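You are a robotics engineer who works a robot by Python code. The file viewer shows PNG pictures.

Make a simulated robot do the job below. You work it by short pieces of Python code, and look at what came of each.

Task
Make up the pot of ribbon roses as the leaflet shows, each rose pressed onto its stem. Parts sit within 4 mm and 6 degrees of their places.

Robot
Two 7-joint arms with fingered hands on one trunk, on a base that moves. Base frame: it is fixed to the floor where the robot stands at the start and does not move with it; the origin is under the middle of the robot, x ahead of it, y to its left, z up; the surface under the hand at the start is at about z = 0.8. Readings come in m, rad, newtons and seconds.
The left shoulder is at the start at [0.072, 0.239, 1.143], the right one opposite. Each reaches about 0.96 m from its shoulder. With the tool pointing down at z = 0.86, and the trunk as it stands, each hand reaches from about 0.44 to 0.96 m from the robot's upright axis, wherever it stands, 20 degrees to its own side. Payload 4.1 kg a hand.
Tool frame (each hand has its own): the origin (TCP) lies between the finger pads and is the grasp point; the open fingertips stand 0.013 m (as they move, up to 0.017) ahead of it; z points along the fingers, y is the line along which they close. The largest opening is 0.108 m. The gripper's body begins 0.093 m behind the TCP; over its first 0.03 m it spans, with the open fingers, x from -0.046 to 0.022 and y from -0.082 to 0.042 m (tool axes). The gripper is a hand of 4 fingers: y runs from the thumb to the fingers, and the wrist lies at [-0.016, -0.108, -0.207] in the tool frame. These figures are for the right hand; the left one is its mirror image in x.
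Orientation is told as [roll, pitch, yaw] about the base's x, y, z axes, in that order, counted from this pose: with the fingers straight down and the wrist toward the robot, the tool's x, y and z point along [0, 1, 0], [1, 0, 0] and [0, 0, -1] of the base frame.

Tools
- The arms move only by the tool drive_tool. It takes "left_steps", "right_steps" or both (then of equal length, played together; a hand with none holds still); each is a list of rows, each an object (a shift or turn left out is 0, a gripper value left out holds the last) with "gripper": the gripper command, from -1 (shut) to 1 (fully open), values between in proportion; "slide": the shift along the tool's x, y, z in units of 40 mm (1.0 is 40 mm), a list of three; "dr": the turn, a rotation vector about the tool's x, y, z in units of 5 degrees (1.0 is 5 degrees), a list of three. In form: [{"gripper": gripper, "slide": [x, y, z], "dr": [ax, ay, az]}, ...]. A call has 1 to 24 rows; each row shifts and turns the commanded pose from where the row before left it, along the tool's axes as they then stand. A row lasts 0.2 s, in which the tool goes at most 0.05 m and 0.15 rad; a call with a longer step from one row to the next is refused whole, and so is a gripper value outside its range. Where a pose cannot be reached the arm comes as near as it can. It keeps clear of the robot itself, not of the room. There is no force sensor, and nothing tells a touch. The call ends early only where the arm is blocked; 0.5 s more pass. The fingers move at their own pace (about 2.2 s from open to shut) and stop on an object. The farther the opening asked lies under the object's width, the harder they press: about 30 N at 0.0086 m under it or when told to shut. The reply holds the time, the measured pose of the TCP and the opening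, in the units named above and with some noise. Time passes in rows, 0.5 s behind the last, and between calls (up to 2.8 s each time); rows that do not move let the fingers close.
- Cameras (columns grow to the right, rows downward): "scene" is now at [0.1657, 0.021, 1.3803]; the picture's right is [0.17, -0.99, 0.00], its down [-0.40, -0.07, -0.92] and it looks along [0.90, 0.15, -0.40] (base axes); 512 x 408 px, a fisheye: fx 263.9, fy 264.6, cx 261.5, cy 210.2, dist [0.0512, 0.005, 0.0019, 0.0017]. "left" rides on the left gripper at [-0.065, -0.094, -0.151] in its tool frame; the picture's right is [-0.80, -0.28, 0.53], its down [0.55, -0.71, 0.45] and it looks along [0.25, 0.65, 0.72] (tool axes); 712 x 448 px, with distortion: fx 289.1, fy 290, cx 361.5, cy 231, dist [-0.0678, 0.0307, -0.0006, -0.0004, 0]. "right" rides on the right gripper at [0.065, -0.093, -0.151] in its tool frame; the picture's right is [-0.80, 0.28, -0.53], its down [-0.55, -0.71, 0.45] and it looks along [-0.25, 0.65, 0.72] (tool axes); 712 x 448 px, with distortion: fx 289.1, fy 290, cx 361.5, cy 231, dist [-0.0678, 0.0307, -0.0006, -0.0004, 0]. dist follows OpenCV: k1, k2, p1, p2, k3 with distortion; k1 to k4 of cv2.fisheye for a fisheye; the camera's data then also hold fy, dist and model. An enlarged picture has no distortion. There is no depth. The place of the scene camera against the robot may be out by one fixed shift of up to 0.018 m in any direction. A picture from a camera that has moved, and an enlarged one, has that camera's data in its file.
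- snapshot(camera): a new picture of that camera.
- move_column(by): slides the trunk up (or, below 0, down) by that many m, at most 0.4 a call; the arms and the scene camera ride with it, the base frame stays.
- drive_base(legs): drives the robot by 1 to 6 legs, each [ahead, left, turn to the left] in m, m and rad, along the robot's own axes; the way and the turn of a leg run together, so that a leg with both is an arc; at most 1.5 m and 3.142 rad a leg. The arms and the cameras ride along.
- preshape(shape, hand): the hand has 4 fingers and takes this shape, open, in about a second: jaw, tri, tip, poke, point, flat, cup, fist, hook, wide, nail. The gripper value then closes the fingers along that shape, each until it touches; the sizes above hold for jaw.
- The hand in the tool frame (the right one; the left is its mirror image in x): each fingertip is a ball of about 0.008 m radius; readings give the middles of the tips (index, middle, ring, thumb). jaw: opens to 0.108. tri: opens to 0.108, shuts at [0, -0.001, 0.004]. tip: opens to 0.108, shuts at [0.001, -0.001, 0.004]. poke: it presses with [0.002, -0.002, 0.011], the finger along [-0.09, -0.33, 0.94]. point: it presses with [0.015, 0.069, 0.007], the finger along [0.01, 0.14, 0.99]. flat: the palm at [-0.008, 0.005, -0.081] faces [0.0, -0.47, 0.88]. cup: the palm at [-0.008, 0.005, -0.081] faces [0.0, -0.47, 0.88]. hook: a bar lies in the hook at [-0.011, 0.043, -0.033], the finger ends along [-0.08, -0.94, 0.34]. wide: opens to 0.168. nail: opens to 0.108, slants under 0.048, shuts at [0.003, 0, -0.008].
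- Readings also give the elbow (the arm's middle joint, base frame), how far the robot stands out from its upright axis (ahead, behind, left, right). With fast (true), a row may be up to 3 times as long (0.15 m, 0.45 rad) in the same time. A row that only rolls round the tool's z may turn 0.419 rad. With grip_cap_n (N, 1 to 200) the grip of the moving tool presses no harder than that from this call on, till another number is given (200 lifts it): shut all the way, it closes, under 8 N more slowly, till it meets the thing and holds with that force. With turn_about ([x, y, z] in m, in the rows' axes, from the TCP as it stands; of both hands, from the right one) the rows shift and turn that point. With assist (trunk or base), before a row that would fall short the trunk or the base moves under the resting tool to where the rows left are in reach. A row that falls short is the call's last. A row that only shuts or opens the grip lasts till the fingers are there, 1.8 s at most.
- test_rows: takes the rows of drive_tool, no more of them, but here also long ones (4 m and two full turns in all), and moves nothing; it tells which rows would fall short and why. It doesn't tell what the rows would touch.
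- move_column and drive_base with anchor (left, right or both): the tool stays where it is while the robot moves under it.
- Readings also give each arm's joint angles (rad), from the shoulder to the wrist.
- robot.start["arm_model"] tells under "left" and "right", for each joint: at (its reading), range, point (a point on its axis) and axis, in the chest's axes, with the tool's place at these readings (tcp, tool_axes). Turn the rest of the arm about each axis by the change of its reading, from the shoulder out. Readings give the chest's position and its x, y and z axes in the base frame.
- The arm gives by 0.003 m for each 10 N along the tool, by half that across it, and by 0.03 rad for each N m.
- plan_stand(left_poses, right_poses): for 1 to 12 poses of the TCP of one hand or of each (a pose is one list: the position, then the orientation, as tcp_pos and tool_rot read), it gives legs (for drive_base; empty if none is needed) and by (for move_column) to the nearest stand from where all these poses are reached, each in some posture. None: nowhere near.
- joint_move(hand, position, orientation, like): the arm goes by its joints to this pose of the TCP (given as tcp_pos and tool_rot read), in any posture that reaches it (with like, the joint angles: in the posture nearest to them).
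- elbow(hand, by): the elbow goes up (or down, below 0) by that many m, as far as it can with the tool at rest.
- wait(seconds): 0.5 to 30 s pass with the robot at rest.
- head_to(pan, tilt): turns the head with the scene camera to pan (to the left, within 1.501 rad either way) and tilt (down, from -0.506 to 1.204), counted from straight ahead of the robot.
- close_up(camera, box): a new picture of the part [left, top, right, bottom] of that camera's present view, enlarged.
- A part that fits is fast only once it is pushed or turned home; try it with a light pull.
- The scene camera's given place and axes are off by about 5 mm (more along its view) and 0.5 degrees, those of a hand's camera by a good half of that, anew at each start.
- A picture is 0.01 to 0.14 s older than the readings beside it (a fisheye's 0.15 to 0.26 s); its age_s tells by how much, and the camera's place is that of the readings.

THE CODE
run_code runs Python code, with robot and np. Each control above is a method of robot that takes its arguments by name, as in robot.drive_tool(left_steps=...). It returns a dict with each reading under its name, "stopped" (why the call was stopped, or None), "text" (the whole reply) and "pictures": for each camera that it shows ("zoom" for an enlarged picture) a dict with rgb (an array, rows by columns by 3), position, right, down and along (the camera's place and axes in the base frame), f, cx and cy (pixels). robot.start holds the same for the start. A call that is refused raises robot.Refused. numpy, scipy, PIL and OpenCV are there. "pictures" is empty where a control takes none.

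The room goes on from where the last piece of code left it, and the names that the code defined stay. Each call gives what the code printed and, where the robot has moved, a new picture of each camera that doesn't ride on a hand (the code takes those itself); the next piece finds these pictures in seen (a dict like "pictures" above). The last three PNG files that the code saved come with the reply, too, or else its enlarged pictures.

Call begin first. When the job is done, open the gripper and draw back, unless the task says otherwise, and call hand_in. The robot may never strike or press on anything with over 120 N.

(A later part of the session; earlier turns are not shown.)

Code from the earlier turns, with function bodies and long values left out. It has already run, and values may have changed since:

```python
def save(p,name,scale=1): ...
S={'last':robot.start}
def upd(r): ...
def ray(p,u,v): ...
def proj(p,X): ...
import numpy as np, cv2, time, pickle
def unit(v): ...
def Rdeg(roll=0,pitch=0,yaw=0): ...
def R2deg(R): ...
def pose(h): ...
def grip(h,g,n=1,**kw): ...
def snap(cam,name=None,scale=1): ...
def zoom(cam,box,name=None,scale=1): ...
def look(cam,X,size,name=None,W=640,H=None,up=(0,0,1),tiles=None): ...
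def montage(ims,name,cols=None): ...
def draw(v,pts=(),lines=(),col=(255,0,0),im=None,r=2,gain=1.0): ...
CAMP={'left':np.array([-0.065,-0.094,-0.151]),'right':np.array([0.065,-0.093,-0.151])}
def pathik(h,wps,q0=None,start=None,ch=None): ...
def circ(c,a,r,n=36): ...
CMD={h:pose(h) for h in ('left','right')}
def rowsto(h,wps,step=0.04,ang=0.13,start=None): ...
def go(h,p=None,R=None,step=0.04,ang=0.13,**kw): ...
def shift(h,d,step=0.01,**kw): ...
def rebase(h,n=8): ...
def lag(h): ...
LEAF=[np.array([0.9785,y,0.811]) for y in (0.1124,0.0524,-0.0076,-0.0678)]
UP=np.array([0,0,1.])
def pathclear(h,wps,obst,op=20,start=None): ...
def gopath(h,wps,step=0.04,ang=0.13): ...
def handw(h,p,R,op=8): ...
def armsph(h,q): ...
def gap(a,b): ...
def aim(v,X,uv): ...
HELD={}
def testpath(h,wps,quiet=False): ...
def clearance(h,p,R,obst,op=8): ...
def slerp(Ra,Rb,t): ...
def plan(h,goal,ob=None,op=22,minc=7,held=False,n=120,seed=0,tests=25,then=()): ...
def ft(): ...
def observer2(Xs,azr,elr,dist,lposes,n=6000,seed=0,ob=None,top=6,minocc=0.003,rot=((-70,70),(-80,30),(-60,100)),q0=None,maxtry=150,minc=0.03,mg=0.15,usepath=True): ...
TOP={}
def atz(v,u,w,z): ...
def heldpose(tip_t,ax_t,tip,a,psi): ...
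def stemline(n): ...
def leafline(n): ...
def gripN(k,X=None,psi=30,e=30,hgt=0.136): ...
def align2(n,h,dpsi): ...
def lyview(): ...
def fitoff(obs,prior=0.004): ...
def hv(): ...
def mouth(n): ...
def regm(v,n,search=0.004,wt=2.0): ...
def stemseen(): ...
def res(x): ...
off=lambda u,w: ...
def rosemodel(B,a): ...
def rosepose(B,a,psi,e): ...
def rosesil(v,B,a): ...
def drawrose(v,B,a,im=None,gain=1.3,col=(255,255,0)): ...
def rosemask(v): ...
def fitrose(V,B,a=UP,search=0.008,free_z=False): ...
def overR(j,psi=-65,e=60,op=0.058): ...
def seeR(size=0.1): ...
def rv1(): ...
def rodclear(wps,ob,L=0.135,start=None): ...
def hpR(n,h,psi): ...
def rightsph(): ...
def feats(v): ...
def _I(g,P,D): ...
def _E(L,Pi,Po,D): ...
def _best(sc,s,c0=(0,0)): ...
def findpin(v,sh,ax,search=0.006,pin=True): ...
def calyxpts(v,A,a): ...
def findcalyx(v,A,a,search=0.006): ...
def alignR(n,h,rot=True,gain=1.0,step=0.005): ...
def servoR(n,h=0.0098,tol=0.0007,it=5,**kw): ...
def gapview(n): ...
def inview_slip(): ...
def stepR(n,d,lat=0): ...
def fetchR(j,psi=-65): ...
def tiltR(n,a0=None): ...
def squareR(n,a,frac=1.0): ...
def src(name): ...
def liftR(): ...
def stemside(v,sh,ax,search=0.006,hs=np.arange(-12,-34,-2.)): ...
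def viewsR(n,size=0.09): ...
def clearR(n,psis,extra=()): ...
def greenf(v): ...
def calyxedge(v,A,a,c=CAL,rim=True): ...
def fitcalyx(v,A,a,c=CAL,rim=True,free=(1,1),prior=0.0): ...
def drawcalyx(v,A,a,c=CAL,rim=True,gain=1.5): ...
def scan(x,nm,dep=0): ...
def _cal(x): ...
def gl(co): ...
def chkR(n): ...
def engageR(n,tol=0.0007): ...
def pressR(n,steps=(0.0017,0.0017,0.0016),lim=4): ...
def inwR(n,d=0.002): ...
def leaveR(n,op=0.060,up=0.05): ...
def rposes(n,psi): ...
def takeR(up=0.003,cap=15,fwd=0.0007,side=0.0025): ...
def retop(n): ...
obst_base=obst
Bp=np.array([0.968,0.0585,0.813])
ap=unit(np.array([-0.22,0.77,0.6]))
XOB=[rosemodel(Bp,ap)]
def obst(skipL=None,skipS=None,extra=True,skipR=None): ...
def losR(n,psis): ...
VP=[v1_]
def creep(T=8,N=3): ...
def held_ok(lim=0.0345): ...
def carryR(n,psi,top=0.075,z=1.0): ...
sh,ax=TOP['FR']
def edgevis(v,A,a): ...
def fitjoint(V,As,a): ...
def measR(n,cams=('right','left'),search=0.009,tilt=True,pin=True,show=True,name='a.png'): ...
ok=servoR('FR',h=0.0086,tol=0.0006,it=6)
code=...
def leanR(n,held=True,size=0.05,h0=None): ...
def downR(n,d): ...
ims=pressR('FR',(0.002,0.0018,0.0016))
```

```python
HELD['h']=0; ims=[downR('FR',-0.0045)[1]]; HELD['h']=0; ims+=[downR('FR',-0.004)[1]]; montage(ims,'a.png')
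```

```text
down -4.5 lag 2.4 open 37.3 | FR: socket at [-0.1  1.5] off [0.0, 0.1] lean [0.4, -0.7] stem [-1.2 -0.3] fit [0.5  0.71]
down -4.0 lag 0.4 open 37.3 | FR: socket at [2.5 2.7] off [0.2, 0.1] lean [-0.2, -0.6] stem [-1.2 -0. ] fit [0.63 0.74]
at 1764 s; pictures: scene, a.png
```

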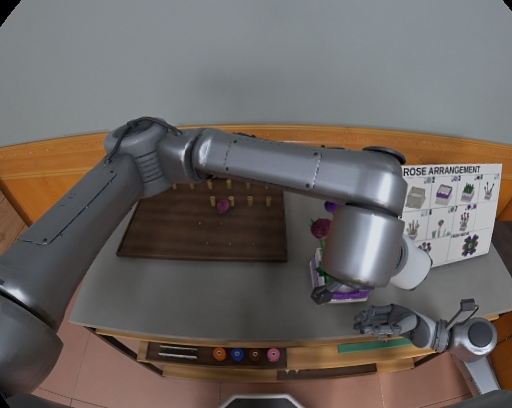

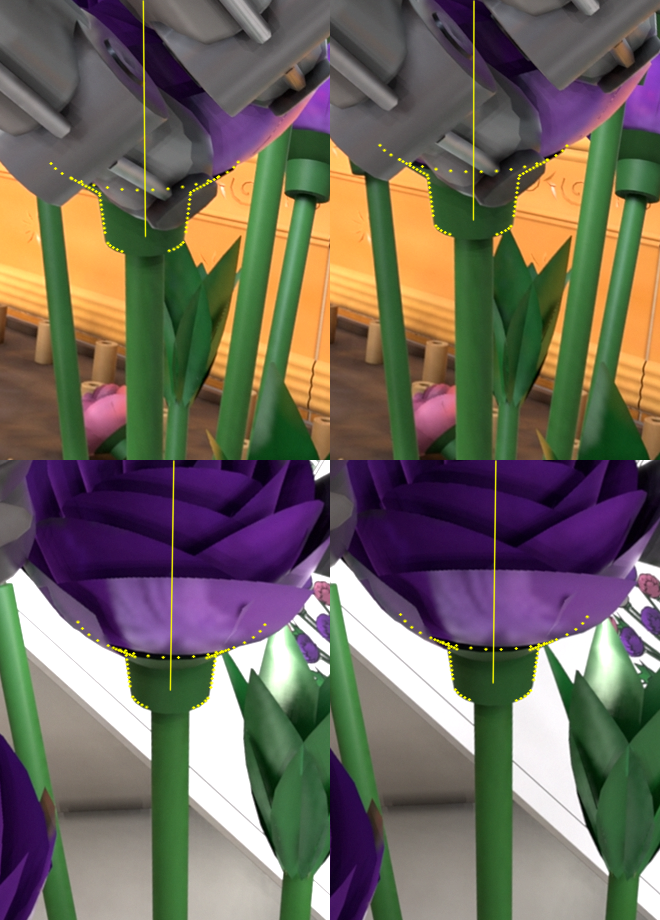

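```python
downR('FR',0.0034); ims=leaveR('FR',op=0.058); montage(ims,'a.png')
```

```text
down 3.4 lag 1.3 open 37.0 | FR: socket at [-1.1  1.3] off [0.1, 0.2] lean [-0.5, -0.0] stem [-1.2  0.3] fit [0.54 0.74]
others [12, 19, 23, 43] own [4, 3, 4, 9, 33]
FR: socket at [-1.1  1.3] off [-0.0, 0.1] lean [-0.4, -0.2] stem [-1.5  0.3] fit [0.37 0.73]
FR: socket at [-0.7 -0.6] off [0.2, 0.0] lean [-1.0, -0.5] stem [-1.5  0.3] fit [0.86 0.61]
at 1769 s; pictures: scene, a.png
```

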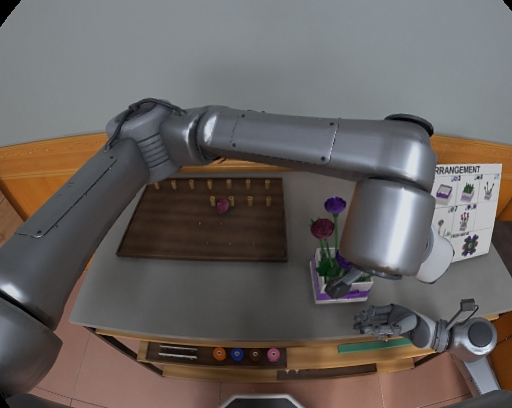

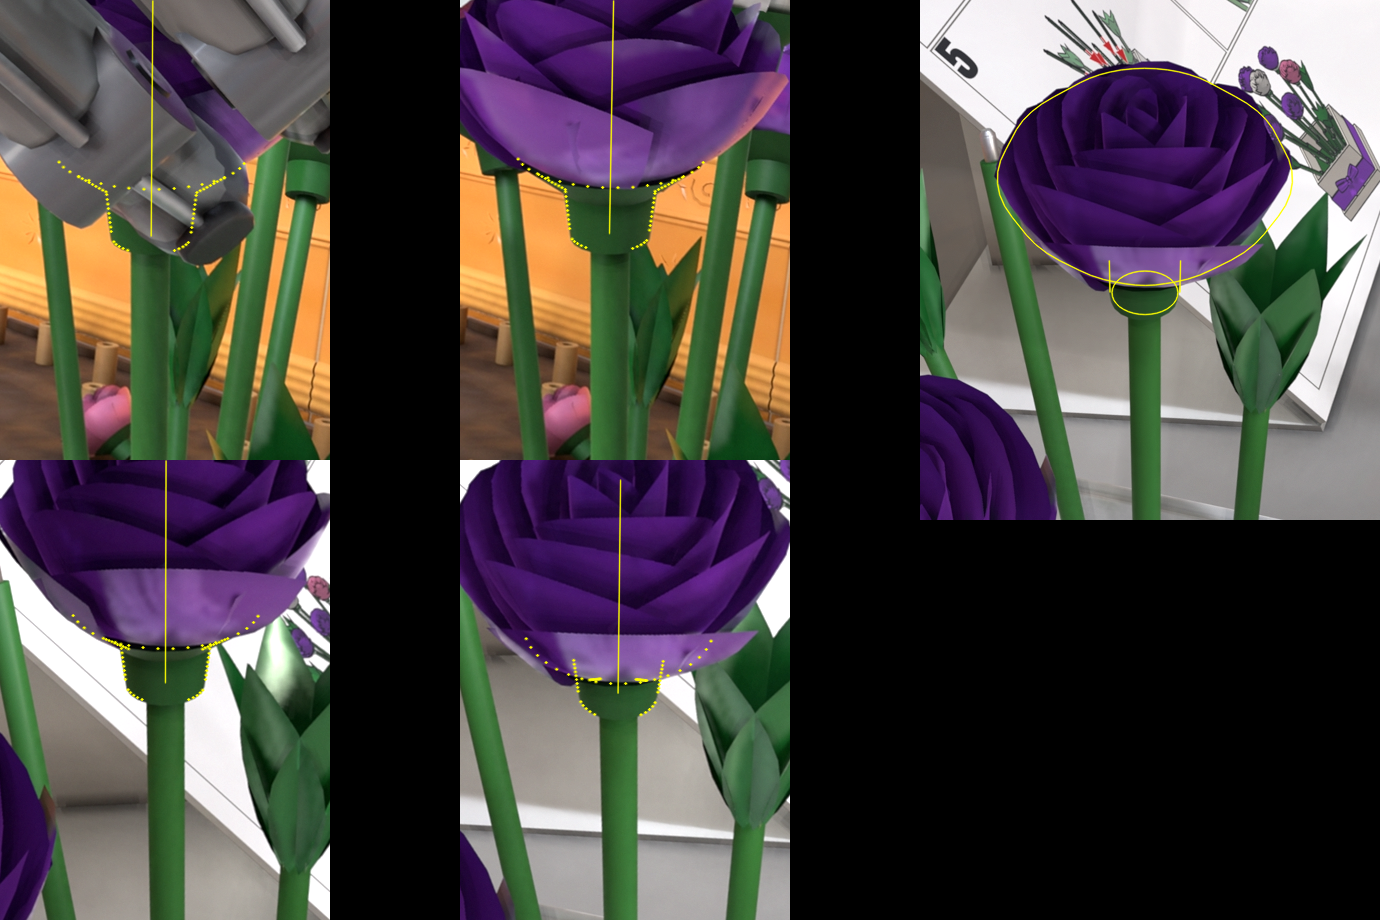

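```python
shift('left',[0,0,0.04],step=0.02)
print(src('Rside')); print(src('Qa')); print(src('handw')); print(src('handsph'))
ob=obst_base()
for e in (60,50):
  for psi in range(40,150,10):
    pg,Rg=rosepose(Bp,ap,psi,e); pg=pg+ap*0.002; H=handw('left',pg,Rg,56)
    print(e,psi,R2deg(Rg).round(),'z',Rg[:,2].round(2),'y',Rg[:,1].round(2),'holders %.0f'%(gap(H,ob)*1e3),'closed %.0f'%(gap(handw('left',pg,Rg,40),ob)*1e3),'floor %.0f'%(((H[:,2]-H[:,3]).min()-0.8085)*1e3))
```

```text
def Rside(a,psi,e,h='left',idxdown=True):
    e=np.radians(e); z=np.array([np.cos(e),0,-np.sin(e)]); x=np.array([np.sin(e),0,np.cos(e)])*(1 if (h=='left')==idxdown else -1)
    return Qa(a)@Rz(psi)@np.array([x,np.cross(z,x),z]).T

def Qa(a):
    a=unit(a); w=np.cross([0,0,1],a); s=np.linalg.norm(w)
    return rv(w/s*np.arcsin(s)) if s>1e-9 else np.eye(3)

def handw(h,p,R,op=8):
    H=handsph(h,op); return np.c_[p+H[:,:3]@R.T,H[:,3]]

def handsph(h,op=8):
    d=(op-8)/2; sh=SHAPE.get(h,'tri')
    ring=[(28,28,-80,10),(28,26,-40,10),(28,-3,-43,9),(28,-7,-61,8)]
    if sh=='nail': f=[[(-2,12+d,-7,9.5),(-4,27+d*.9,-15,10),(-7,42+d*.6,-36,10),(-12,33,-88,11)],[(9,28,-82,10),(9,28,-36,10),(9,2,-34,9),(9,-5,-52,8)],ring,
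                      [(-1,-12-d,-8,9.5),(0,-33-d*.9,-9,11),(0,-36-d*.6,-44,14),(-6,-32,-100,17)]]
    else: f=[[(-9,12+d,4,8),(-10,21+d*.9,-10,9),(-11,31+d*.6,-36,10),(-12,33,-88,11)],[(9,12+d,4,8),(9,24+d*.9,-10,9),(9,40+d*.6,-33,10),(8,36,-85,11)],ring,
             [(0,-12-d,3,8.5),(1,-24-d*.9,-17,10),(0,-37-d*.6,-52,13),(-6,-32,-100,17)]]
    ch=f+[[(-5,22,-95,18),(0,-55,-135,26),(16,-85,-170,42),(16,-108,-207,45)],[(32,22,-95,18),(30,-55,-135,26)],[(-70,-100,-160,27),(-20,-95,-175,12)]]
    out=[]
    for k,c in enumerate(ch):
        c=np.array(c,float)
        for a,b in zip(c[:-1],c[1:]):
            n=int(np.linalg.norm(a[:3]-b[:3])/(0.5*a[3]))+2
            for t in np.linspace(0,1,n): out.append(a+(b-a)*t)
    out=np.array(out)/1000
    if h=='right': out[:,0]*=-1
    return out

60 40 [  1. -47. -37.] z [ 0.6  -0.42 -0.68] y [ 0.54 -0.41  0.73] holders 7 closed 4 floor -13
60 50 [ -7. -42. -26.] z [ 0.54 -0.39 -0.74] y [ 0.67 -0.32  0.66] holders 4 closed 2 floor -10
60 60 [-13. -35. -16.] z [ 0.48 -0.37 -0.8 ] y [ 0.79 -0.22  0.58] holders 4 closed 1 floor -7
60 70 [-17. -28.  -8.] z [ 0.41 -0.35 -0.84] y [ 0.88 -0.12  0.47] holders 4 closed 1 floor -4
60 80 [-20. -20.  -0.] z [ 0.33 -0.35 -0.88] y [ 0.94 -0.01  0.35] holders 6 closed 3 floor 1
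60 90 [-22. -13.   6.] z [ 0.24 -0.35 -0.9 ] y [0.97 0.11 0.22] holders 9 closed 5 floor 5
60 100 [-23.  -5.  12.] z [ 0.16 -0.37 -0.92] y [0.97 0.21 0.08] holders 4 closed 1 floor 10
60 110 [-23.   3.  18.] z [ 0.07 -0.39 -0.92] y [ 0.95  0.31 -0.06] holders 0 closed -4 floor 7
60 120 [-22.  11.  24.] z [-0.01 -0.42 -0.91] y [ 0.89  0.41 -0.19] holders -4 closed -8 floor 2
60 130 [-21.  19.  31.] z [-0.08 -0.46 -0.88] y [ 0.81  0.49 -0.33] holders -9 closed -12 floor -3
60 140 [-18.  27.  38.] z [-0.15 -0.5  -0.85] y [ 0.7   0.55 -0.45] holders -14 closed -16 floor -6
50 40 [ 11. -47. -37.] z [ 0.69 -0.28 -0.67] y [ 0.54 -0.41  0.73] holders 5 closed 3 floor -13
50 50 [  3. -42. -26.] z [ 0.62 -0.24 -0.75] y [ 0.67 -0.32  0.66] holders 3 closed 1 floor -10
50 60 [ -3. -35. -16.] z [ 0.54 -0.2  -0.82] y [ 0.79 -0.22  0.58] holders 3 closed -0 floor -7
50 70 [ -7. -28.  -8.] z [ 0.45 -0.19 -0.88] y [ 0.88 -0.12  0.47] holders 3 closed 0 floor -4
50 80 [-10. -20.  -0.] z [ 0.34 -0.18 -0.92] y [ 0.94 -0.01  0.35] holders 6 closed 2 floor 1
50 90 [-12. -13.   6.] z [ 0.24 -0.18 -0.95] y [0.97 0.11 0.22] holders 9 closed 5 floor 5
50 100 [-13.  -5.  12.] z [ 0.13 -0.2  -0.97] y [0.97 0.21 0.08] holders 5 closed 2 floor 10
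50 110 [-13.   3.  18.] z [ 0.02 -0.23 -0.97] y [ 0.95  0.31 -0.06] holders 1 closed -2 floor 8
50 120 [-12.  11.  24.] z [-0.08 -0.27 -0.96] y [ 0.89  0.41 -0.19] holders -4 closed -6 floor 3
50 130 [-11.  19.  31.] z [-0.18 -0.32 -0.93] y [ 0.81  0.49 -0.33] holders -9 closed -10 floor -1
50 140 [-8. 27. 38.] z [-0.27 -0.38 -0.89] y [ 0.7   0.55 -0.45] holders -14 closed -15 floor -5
at 1770 s; pictures: scene
```

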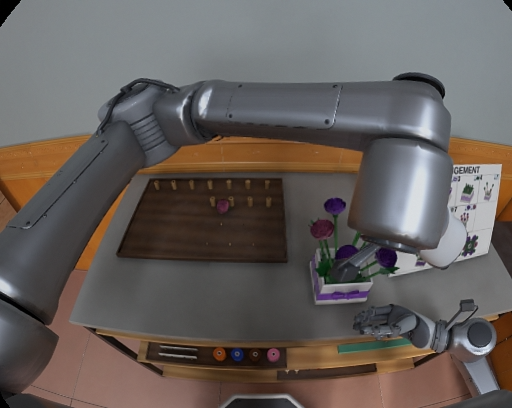

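```python
pg,Rg=rosepose(Bp,ap,92,58); pg=pg+ap*0.002
w=plan('left',(pg+[-0.0,-0.05,0.09],Rg),np.r_[obst(),rightsph()],op=58,minc=20,then=[(pg+UP*0.05,Rg),(pg,Rg)]); gopath('left',w,step=0.035); rebase('left',2)
VP.append(look('left',Bp+ap*0.02,0.08,W=480,H=480,up=ap))
go('left',pg+UP*0.05,Rg,step=0.02); rebase('left',2)
VP.append(look('left',Bp+ap*0.02,0.08,W=480,H=480,up=ap))
VP.append(look('scene',Bp+ap*0.02,0.08,W=480,H=480,up=ap))
montage([drawrose(v,Bp,ap,gain=1.4) for v in VP[1:]],'a.png')
```

```text
plan 2 [33, 73]
at 1777 s; pictures: scene, a.png
```

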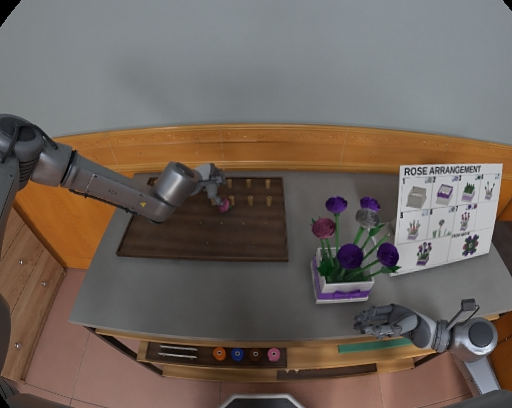

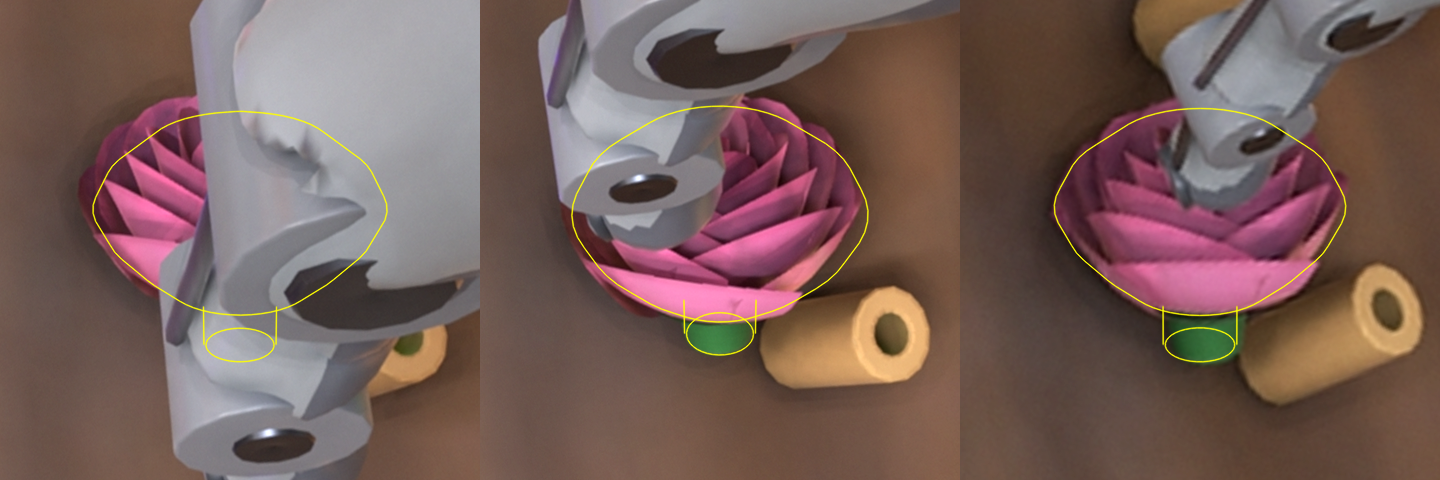

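```python
go('left',pg+UP*0.022+ap*0.03,Rg,step=0.015); rebase('left',2)
VP.append(look('left',Bp+ap*0.02,0.08,W=560,H=560,up=ap))
VP.append(look('scene',Bp+ap*0.02,0.08,W=560,H=560,up=ap))
VP.append(look('right',Bp+ap*0.02,0.08,W=560,H=560,up=ap))
montage([drawrose(v,Bp,ap,gain=1.4) for v in VP[-3:]],'a.png')
v=look('left',LEAF[1]+UP*0.02+[-0.01,0.03,0],0.12,W=700,H=700)
save(draw(v,[],[circ(b+UP*0.026,UP,0.008) for b in LEAF[:2]],gain=1.3),'b.png') if False else montage([draw(v,[],[circ(b+UP*0.026,UP,0.008) for b in LEAF[:2]],gain=1.3)],'b.png')
```

```text
at 1778 s; pictures: scene, a.png, b.png
```

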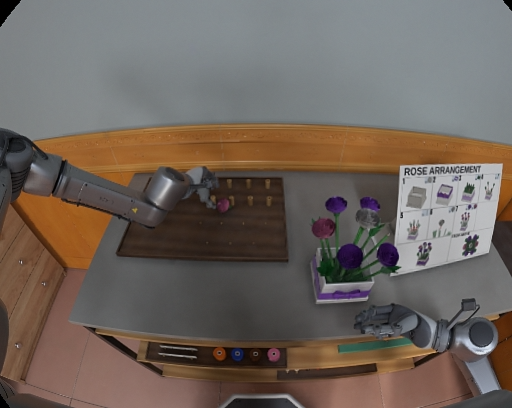

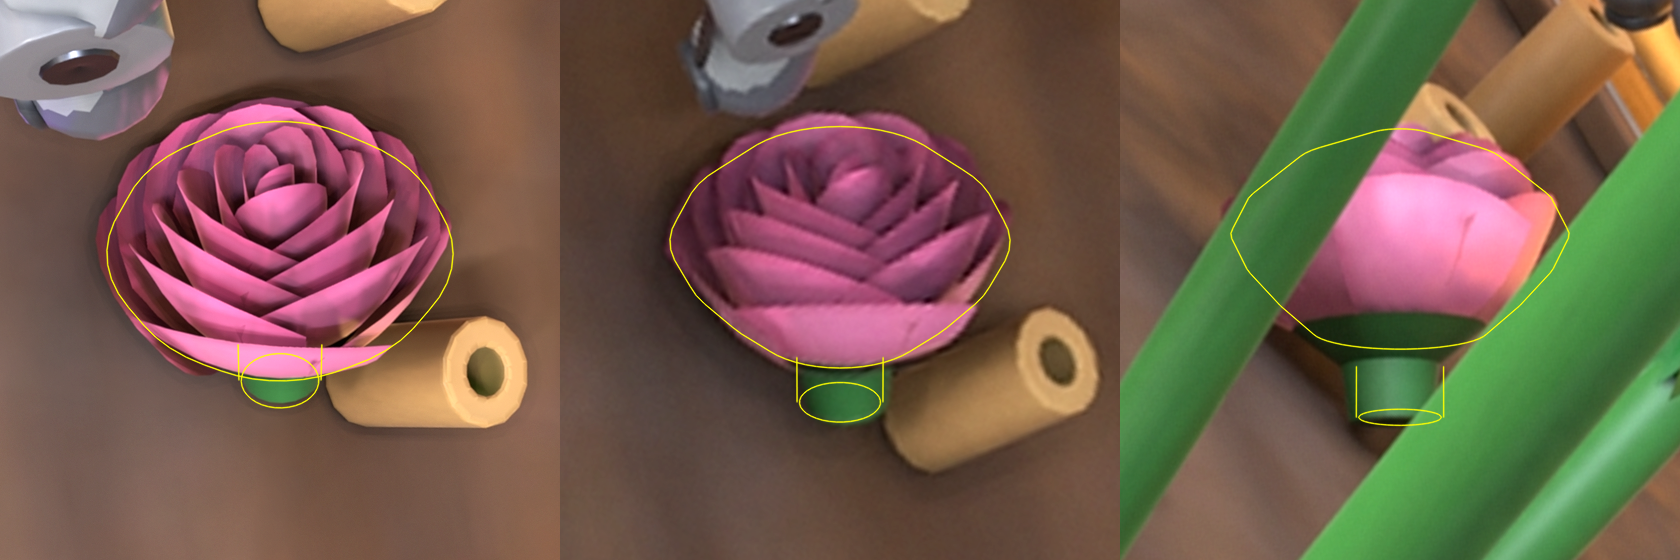

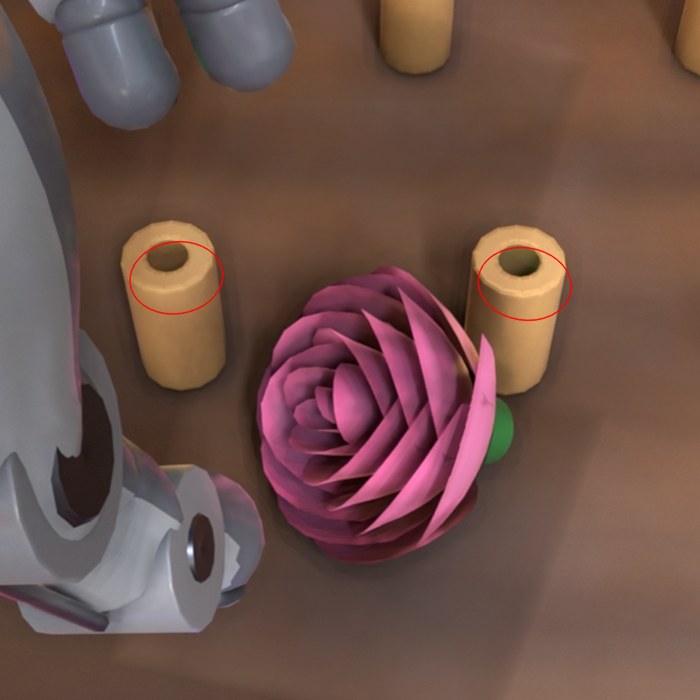

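```python
v=VP[-3]; Bp=Bp-v['right']*0.0003-v['down']*0.0006; ap=unit(ap-v['right']*0.015)
pg,Rg=rosepose(Bp,ap,92,58); fw=unit(Rg[:,2]-(Rg[:,2]@ap)*ap); pg=pg+ap*0.0015-Rg[:,1]*0.002+fw*0.0005
ob=obst_base(); print([round(gap(handw('left',pg+UP*h,Rg,58),ob)*1e3,1) for h in (0,0.005,0.012,0.02)],[round(gap(handw('left',pg+UP*h,Rg,58),rosemodel(Bp,ap))*1e3,1) for h in (0,0.005,0.012,0.02,0.035)]); H=handw('left',pg,Rg,58); print('floor',((H[:,2]-H[:,3]).min()-0.8085)*1e3)
go('left',pg+UP*0.04,Rg,step=0.012); rebase('left',2); go('left',pg+UP*0.012,Rg,step=0.008); rebase('left',3)
montage([draw(look(cm,pg+[0.01,0,0],0.12,W=640,H=640),[],gain=1.3) for cm in ('left','scene')],'a.png')
```

```text
[np.float64(6.3), np.float64(7.2), np.float64(9.1), np.float64(13.0)] [np.float64(4.9), np.float64(4.3), np.float64(5.3), np.float64(7.9), np.float64(15.9)]
floor 4.123082305210857
at 1780 s; pictures: scene, a.png
```

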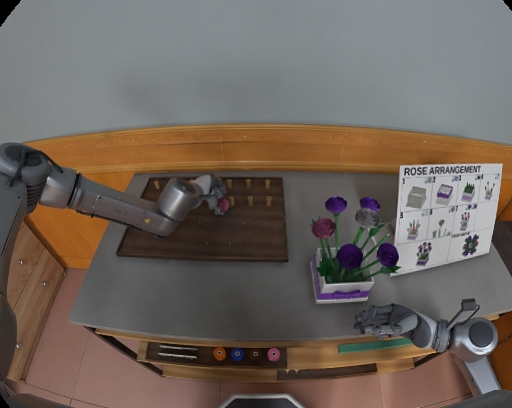

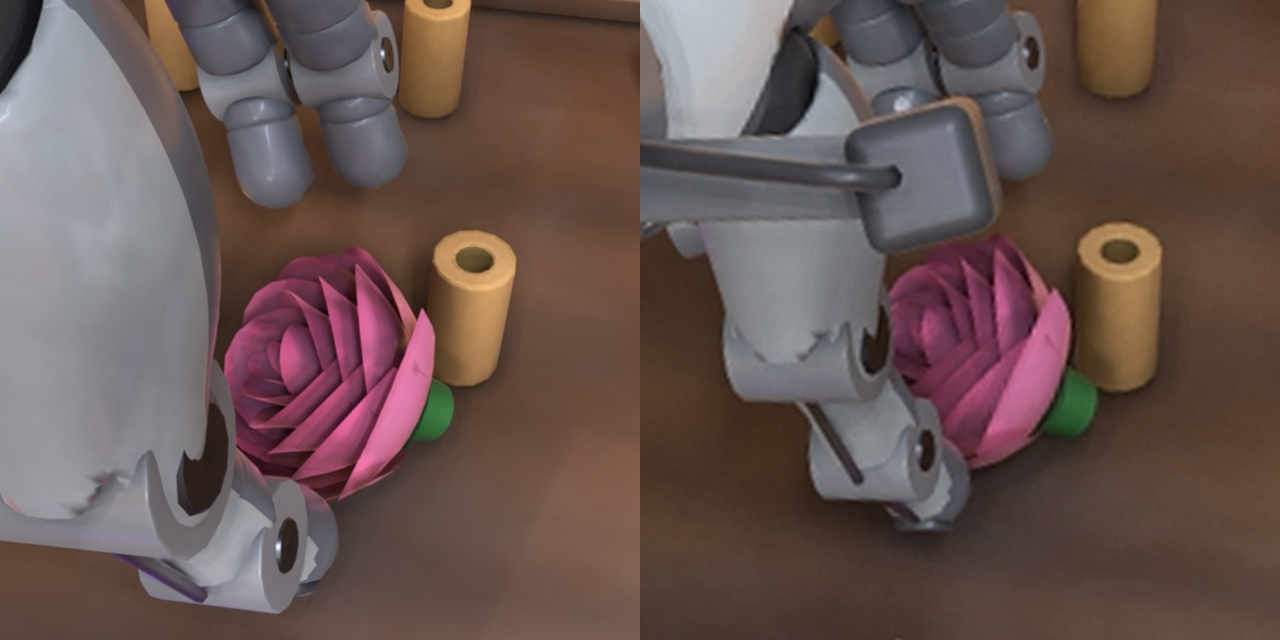

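```python
go('left',pg,Rg,step=0.005); print(lag('left')); i1=rv1(); montage([i1,draw(look('scene',pg+[0.01,0,0],0.1,W=480,H=480),[],gain=1.3)],'a.png')
```

```text
[1.1 0.2 0.3]
at 1781 s; pictures: scene, a.png
```

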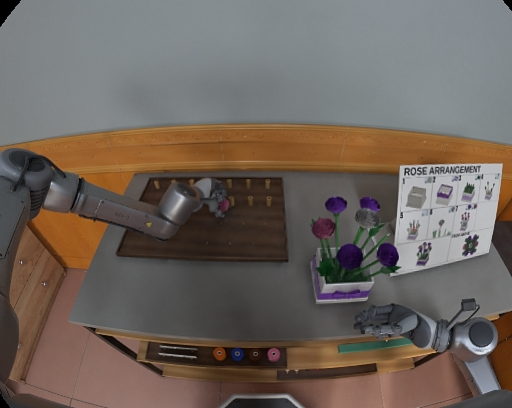

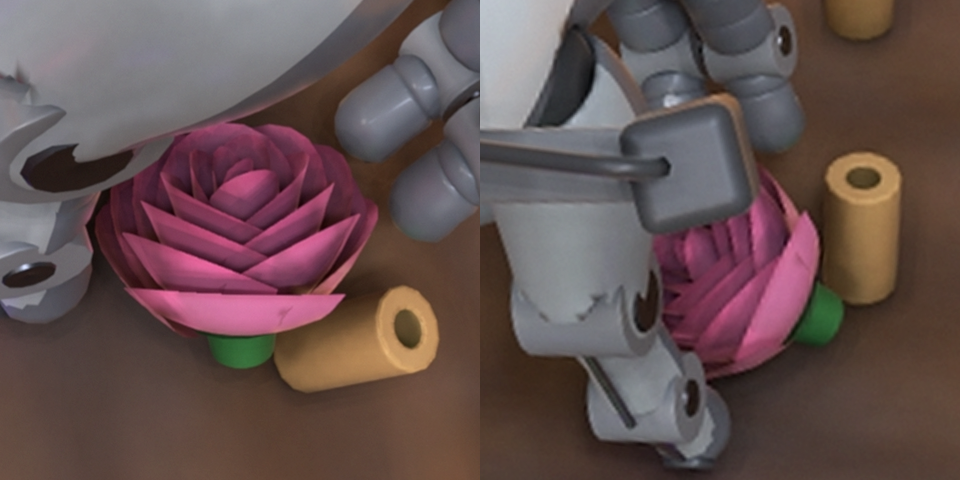

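```python
shift('left',-ap*0.001-Rg[:,1]*0.0006,step=0.002); i0=rv1()
r=grip('left',-1,n=3,grip_cap_n=3); o1=r['left_opening']; i1=rv1(); r=grip('left',-1,n=3,grip_cap_n=15); print(o1,r['left_opening'],ft())
p,R=pose('left'); HELD.update(kind='R',j=0,B=Bp,tip=R.T@(Bp-p),ax=R.T@ap); i2=rv1(); print(HELD['tip'],HELD['ax'])
montage([i0,i1,i2],'a.png')
```

```text
0.0406 0.0372 [[-10.4, 24.9, 4.0], [9.2, 25.7, 4.1], [1.9, -27.6, 3.4]]
[-0.014   0.0019  0.0251] [ 0.5275  0.0046 -0.8496]
at 1785 s; pictures: scene, a.png
```

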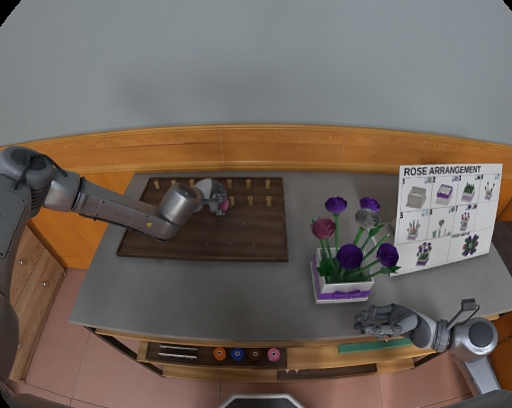

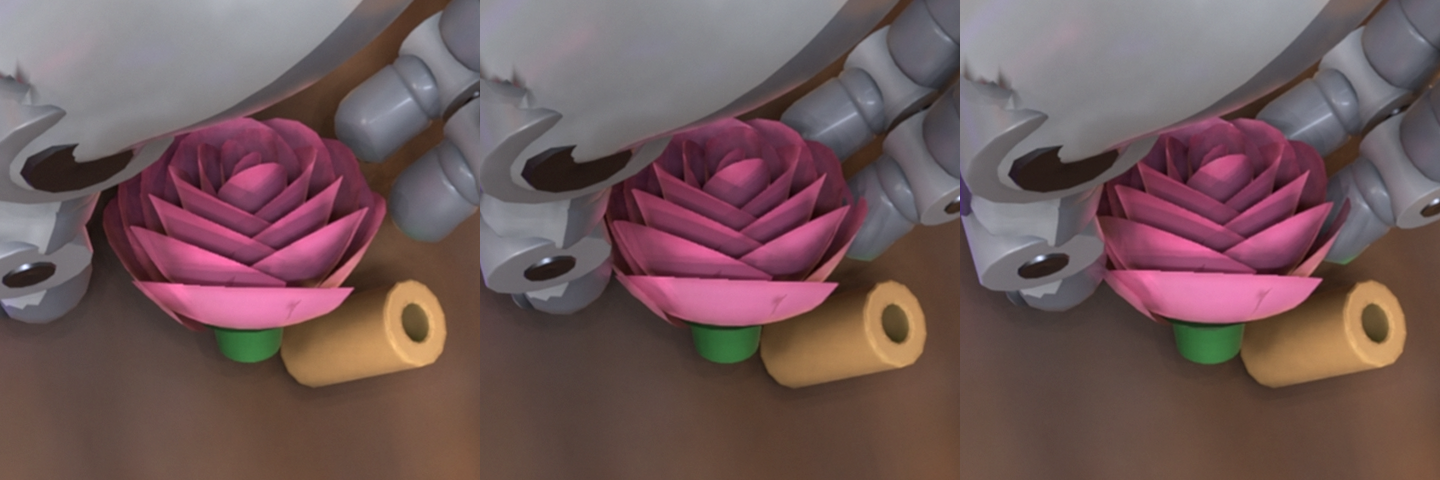

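```python
XOB.clear(); shift('left',[-0.002,0.001,0.008],step=0.004); ims=creep(6); shift('left',[-0.003,0.001,0.035],step=0.01); held_ok(); montage(ims+[rv1()],'a.png')
```

```text
creep mm [(np.float64(0.0), np.float64(0.0), 0.99), (np.float64(0.0), np.float64(0.0), 0.99)]
creep mm [(np.float64(0.0), np.float64(0.0), 0.98), (np.float64(-0.2), np.float64(0.0), 0.99)]
0.0371 [[-9.3, 25.3, 4.4], [9.2, 25.7, 4.1], [1.9, -27.6, 3.4]]
open 37.0;
at 1795 s; pictures: scene, a.png
```

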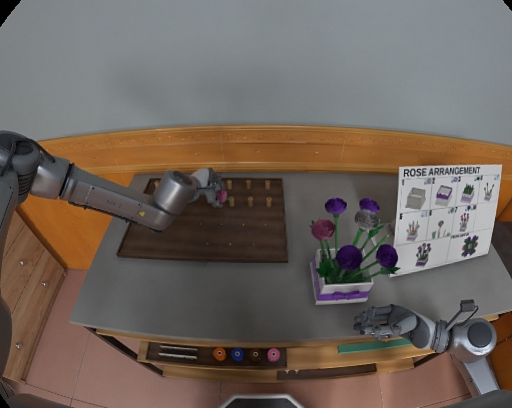

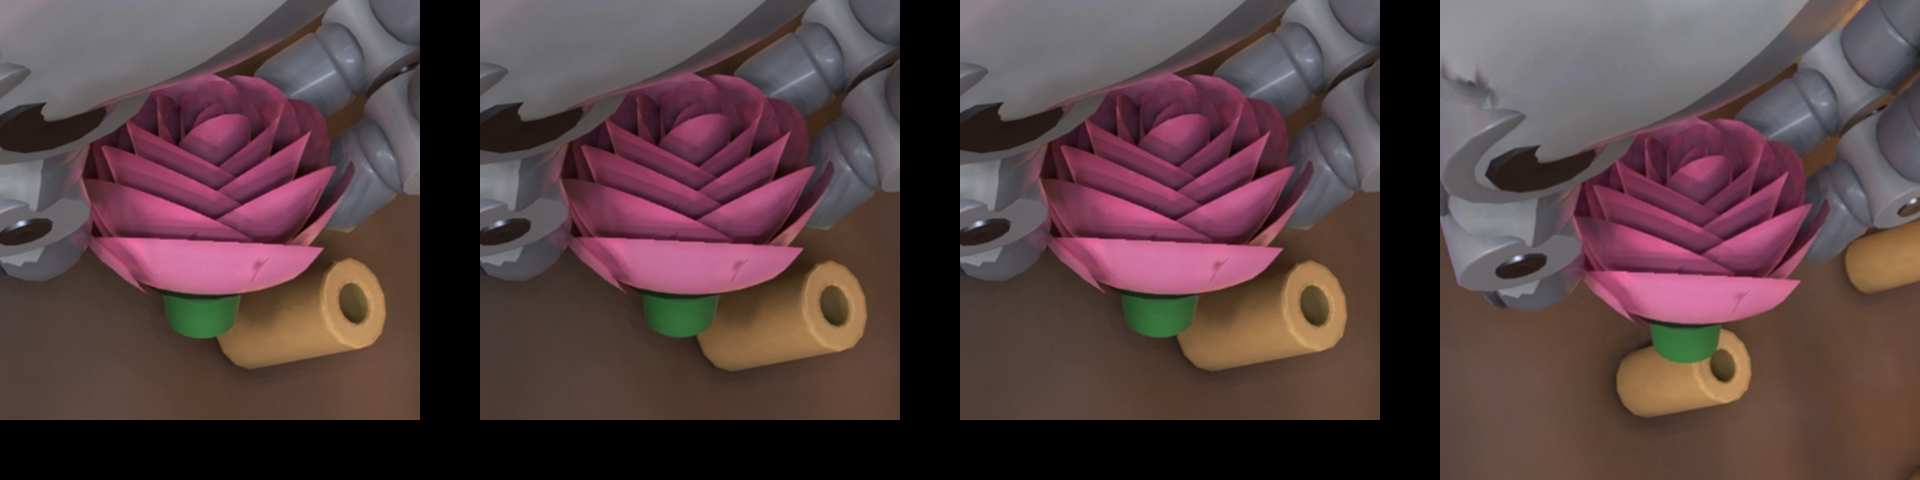

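```python
g=heldpose(HELD['tip'],HELD['ax'],np.array([0.89,0.05,0.875]),UP,-15)
w=plan('left',g,obst(),op=42,minc=12,held=True); gopath('left',w,step=0.015,ang=0.08); held_ok(); rebase('left',1)
s1_,a1_=TOP['R']
O=observer2([s1_+a1_*0.008,s1_+a1_*0.035,s1_-a1_*0.025],(75,79),(-5,3),(0.165,0.22),rposes('R',18),n=120000,maxtry=3000,rot=((80,130),(25,60),(20,70)),mg=0.17,minocc=0.0,top=3)
montage([rv1()],'a.png')
```

```text
plan 1 [30]
open 37.4; 47219 {'clear': 3000}
at 1801 s; pictures: scene, a.png
```

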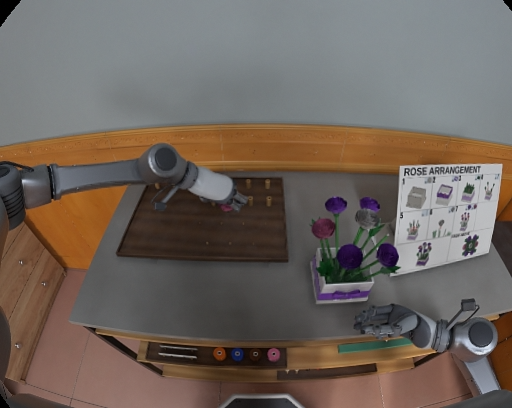

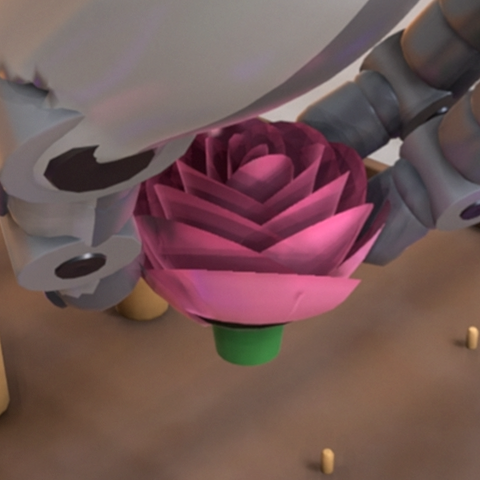

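```python
p=np.array([0.5853,-0.3337,0.9047]); R=Rdeg(100,42,44); ob=obst()
print(clearance('right',p,R,ob),pathclear('right',[(p,R)],ob,8),testpath('right',[(p,R)]))
cam=p+R@CAMP['right']; los=unit(s1_-cam); print(cam,np.degrees(np.arctan2(los[1],los[0])),np.degrees(np.arcsin(los@a1_)))
if min(pathclear('right',[(p,R)],ob,8))>=25:
    gopath('right',[(p,R)],step=0.015,ang=0.1); rebase('right',1); held_ok()
    sh,ax=TOP['R']; montage([draw(look('right',sh+ax*0.01,0.11,W=560,H=560,up=ax),[sh],gain=1.3),rv1()],'a.png')
```

```text
0.034300427771149625 [32] True
[ 0.6649 -0.4792  0.995 ] 78.08194358078327 -20.324463333302106
open 37.6;
at 1804 s; pictures: scene, a.png
```

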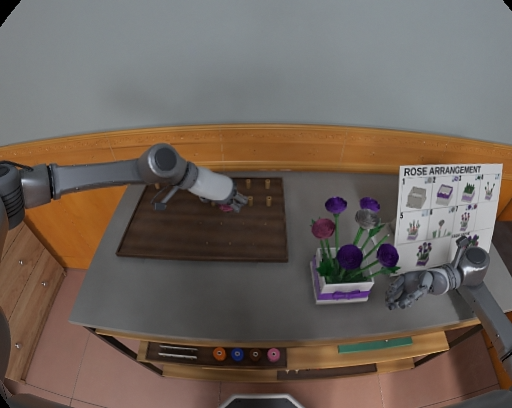

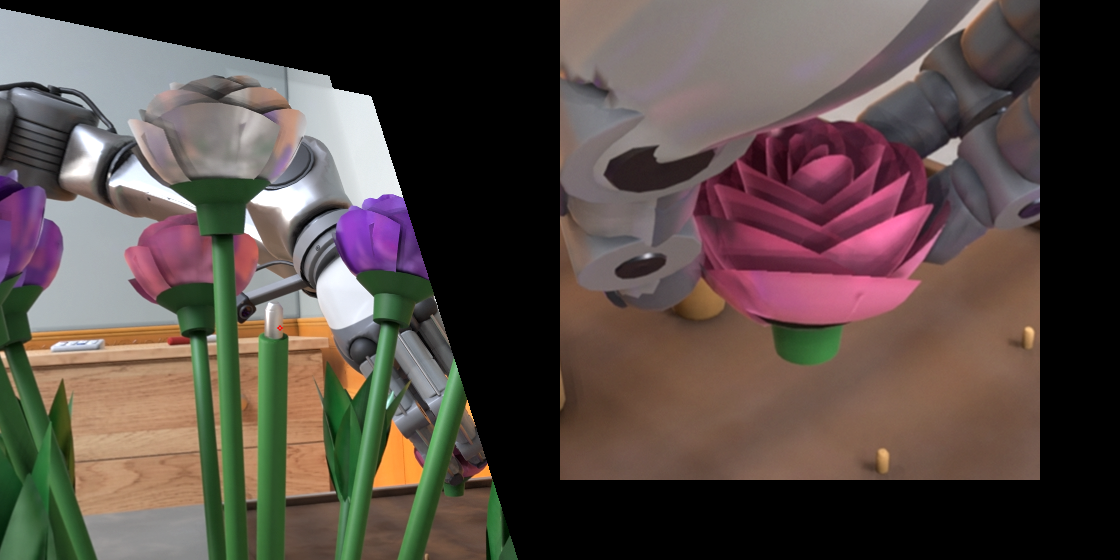

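```python
carryR('R',15,0.095,1.11); V=measR('R'); chkR('R')
```

```text
clear [22, 15]
open 37.0; plan 1 [44]
rose clear [33]
open 36.9; open 36.9; left hand would fall short: row 1 (row 1: the arm would meet the robot's body; short by 0.029 m and 0.035 rad; another posture of the arm reaches the last pose; with assist the robot looks for a place from which the rows are in reach)
left fingertips at the la
Traceback (most recent call last):
  File "code346", line 1, in <module>
    carryR('R',15,0.095,1.11); V=measR('R'); chkR('R')
    ~~~~~~^^^^^^^^^^^^^^^^^^^
  File "code330", line 12, in carryR
    for i in range(1,k+1): gopath('left',[(p0+(p1-p0)*i/k,slerp(R0_,R1,i/k))],step=0.02,ang=0.07); held_ok()
                           ~~~~~~^^^^^^^^^^^^^^^^^^^^^^^^^^^^^^^^^^^^^^^^^^^^^^^^^^^^^^^^^^^^^^^^
RuntimeError: not in reach
at 1811 s; pictures: scene
```

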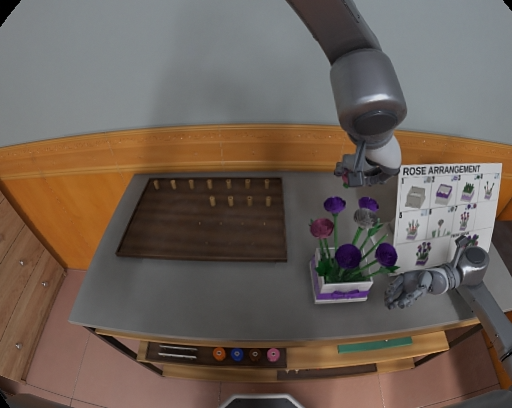

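```python
r=S['last']; print({k:r[k] for k in r if 'left' in k and k!='left_fingertips'}); print(CMD['left'][0],R2deg(CMD['left'][1]))
for psi in (15,5,-5,-45):
  for top in (0.095,0.07):
    w=[hpR('R',top,psi),hpR('R',0.02,psi),hpR('R',-0.006,psi)]
    print('psi',psi,top,rodclear(w[:1],obst()),testpath('left',w))
```

```text
{'left_tcp_pos': [0.7903, 0.0236, 1.1067], 'left_tool_rot': [0.611, 0.22, -1.17], 'left_opening': 0.0369, 'left_shape': 'tri', 'left_joint angles': [2.557, 0.262, -2.234, 1.669, -1.059, 0.248, 3.037], 'left_elbow': [0.4906, 0.2215, 1.5341], "left joints allow a turn about the tool's z of": [1.745, 0.0], 'trunk travel left (down, up)': [-0.719, 0.221]}
[ 0.7616 -0.2143  1.1087] [ 34.7039  12.3134 -84.3138]
left hand would fall short: row 1 (row 1: the arm would meet the robot's body; short by 0.029 m and 0.035 rad; another posture of the arm reaches the last pose; with assist the robot looks for a place from which the rows are in reach)
left fingertips at the la
psi 15 0.095 [33] False
left hand would fall short: row 1 (row 1: the arm would meet the robot's body; short by 0.028 m and 0.035 rad; another posture of the arm reaches the last pose; with assist the robot looks for a place from which the rows are in reach)
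left fingertips at the la
psi 15 0.07 [24] False
left hand would fall short: row 1 (row 1: the arm would meet the robot's body; short by 0.021 m and 0.017 rad; another posture of the arm reaches the last pose; with assist the robot looks for a place from which the rows are in reach)
left fingertips at the la
psi 5 0.095 [33] False
left hand would fall short: row 1 (row 1: the arm would meet the robot's body; short by 0.019 m and 0.017 rad; another posture of the arm reaches the last pose; with assist the robot looks for a place from which the rows are in reach)
left fingertips at the la
psi 5 0.07 [24] False
left hand would fall short: row 1, 2, 3, 4 (row 1: the arm would meet the robot's body; short by 0.023 m and 0.035 rad; another posture of the arm reaches the last pose; with assist the robot looks for a place from which the rows are in reach)
left fingertips 
psi -5 0.095 [33] False
left hand would fall short: row 1, 2, 3, 4 (row 1: the arm would meet the robot's body; short by 0.033 m and 0.052 rad; another posture of the arm reaches the last pose; with assist the robot looks for a place from which the rows are in reach)
left fingertips 
psi -5 0.07 [24] False
psi -45 0.095 [33] True
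psi -45 0.07 [24] True
at 1811 s; pictures: scene
```

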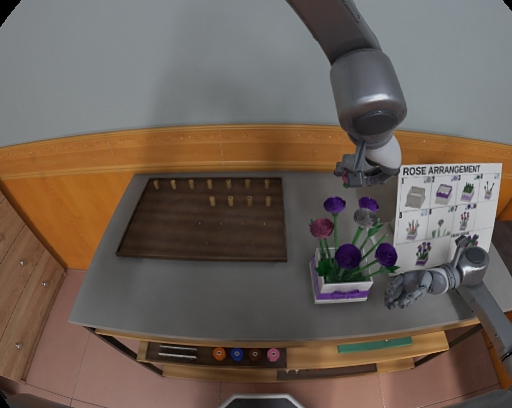

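```python
g=heldpose(HELD['tip'],HELD['ax'],np.array([0.87,0.03,1.06]),UP,-40)
print(pathclear('left',[g],obst(),42),rodclear([g],obst()))
gopath('left',[g],step=0.02,ang=0.07); held_ok(); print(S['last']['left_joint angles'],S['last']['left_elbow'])
r=robot.elbow(hand='left',by=-0.25); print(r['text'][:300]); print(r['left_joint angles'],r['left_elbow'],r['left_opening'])
print(src('st')); print(src('drive')); print(src('gopath')); print(src('rebase')); print(src('pathik'))
```

```text
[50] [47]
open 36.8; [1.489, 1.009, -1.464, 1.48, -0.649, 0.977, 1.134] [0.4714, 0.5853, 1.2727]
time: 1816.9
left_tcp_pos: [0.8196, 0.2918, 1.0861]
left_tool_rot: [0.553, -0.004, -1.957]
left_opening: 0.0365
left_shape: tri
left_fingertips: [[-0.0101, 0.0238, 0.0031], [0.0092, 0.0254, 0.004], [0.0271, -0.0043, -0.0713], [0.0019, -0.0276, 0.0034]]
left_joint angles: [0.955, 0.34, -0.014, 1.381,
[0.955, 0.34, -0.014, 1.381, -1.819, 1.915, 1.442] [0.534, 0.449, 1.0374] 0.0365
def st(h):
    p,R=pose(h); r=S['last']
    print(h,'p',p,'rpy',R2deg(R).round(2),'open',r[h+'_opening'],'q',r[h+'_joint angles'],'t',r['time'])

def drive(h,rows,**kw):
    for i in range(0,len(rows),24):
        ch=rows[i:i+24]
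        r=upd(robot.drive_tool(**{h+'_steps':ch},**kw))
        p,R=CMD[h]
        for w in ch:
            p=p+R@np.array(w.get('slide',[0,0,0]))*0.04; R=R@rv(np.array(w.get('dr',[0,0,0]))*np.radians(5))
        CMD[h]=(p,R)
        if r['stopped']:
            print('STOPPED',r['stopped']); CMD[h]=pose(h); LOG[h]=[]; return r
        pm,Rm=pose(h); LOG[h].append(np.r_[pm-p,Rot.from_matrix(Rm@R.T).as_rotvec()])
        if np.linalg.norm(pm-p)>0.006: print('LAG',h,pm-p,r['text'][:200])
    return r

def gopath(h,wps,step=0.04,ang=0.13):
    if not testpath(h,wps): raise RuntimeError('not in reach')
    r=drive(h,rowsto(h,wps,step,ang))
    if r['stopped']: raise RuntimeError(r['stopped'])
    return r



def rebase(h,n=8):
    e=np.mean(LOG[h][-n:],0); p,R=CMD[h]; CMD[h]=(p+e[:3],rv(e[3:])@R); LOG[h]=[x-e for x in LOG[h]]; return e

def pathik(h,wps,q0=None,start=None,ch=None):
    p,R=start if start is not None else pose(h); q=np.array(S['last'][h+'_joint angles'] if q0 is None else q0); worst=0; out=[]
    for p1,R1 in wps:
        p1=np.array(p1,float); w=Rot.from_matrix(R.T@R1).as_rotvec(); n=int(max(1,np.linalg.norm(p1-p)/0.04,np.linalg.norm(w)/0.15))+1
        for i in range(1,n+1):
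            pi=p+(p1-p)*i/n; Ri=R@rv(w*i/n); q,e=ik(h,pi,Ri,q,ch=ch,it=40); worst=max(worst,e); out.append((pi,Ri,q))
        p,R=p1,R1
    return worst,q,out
at 1817 s; pictures: scene
```

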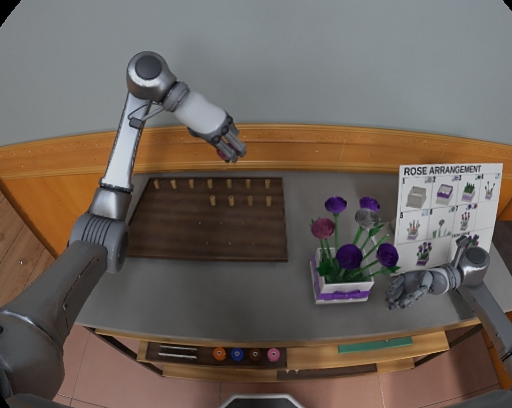

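```python
upd(r); held_ok()
for psi in (15,5):
    w=[hpR('R',0.11,psi),hpR('R',0.02,psi),hpR('R',-0.006,psi)]
    rows=rowsto('left',w,0.026,0.09); print(len(rows),rodclear(w[:1],obst()),pathclear('left',w[:1],obst(),42)); print(robot.test_rows(left_steps=rows)['text'])
```

```text
open 36.5; 22 [38] [44]
every row is in reach
left fingertips at the last pose, as now bent (base frame): [[0.766, -0.108, 0.993], [0.781, -0.104, 1.004], [0.751, -0.118, 1.08], [0.747, -0.065, 1.017]]
22 [38] [43]
every row is in reach
left fingertips at the last pose, as now bent (base frame): [[0.762, -0.109, 0.994], [0.778, -0.108, 1.003], [0.751, -0.115, 1.081], [0.752, -0.063, 1.018]]
at 1817 s; pictures: scene
```

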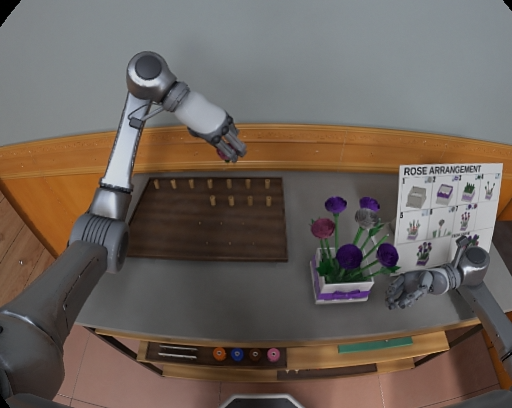

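```python
def armclear():
    q=np.array(S['last']['left_joint angles']); g=gap(armsph('left',q),np.r_[obst(),rightsph()]); print('arm clear %.0f'%(g*1e3),q,S['last']['left_elbow']); return g
p1,R1=hpR('R',0.11,15); wr,q,tr=pathik('left',[(p1,R1),hpR('R',0,15)],start=CMD['left']); print(wr,[round(gap(armsph('left',x[2]),obst())*1e3) for x in tr])
p0,R0_=CMD['left']
for i in (1,2,3):
    gopath('left',[(p0+(p1-p0)*i/3,slerp(R0_,R1,i/3))],step=0.024,ang=0.08); held_ok()
    if armclear()<0.04: break
print(testpath('left',[hpR('R',0.02,15),hpR('R',-0.006,15)]))
```

```text
0.00012060221088574955 [301, 269, 241, 216, 198, 178, 157, 140, 128, 120, 128, 114, 96, 79]
open 0.1; Traceback (most recent call last):
  File "code350", line 6, in <module>
    gopath('left',[(p0+(p1-p0)*i/3,slerp(R0_,R1,i/3))],step=0.024,ang=0.08); held_ok()
                                                                             ~~~~~~~^^
  File "code330", line 3, in held_ok
    if o<lim: raise RuntimeError('grip is closing')
              ^^^^^^^^^^^^^^^^^^^^^^^^^^^^^^^^^^^^^
RuntimeError: grip is closing
at 1819 s; pictures: scene
```

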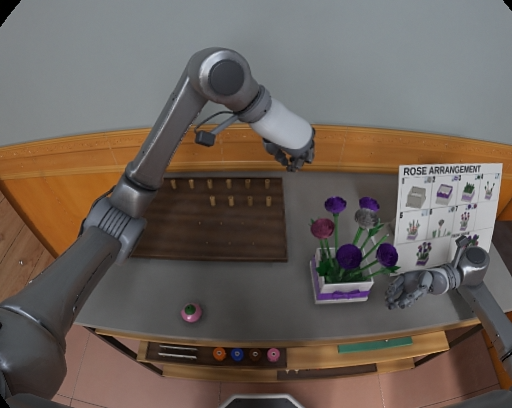

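```python
ss=snap('scene'); z=zoom('scene',[120,260,270,370]); save(z,'a.png'); print(atz(ss,190,313,0.82))
```

```text
[0.6087 0.13   0.82  ]
at 1819 s; pictures: a.png
```

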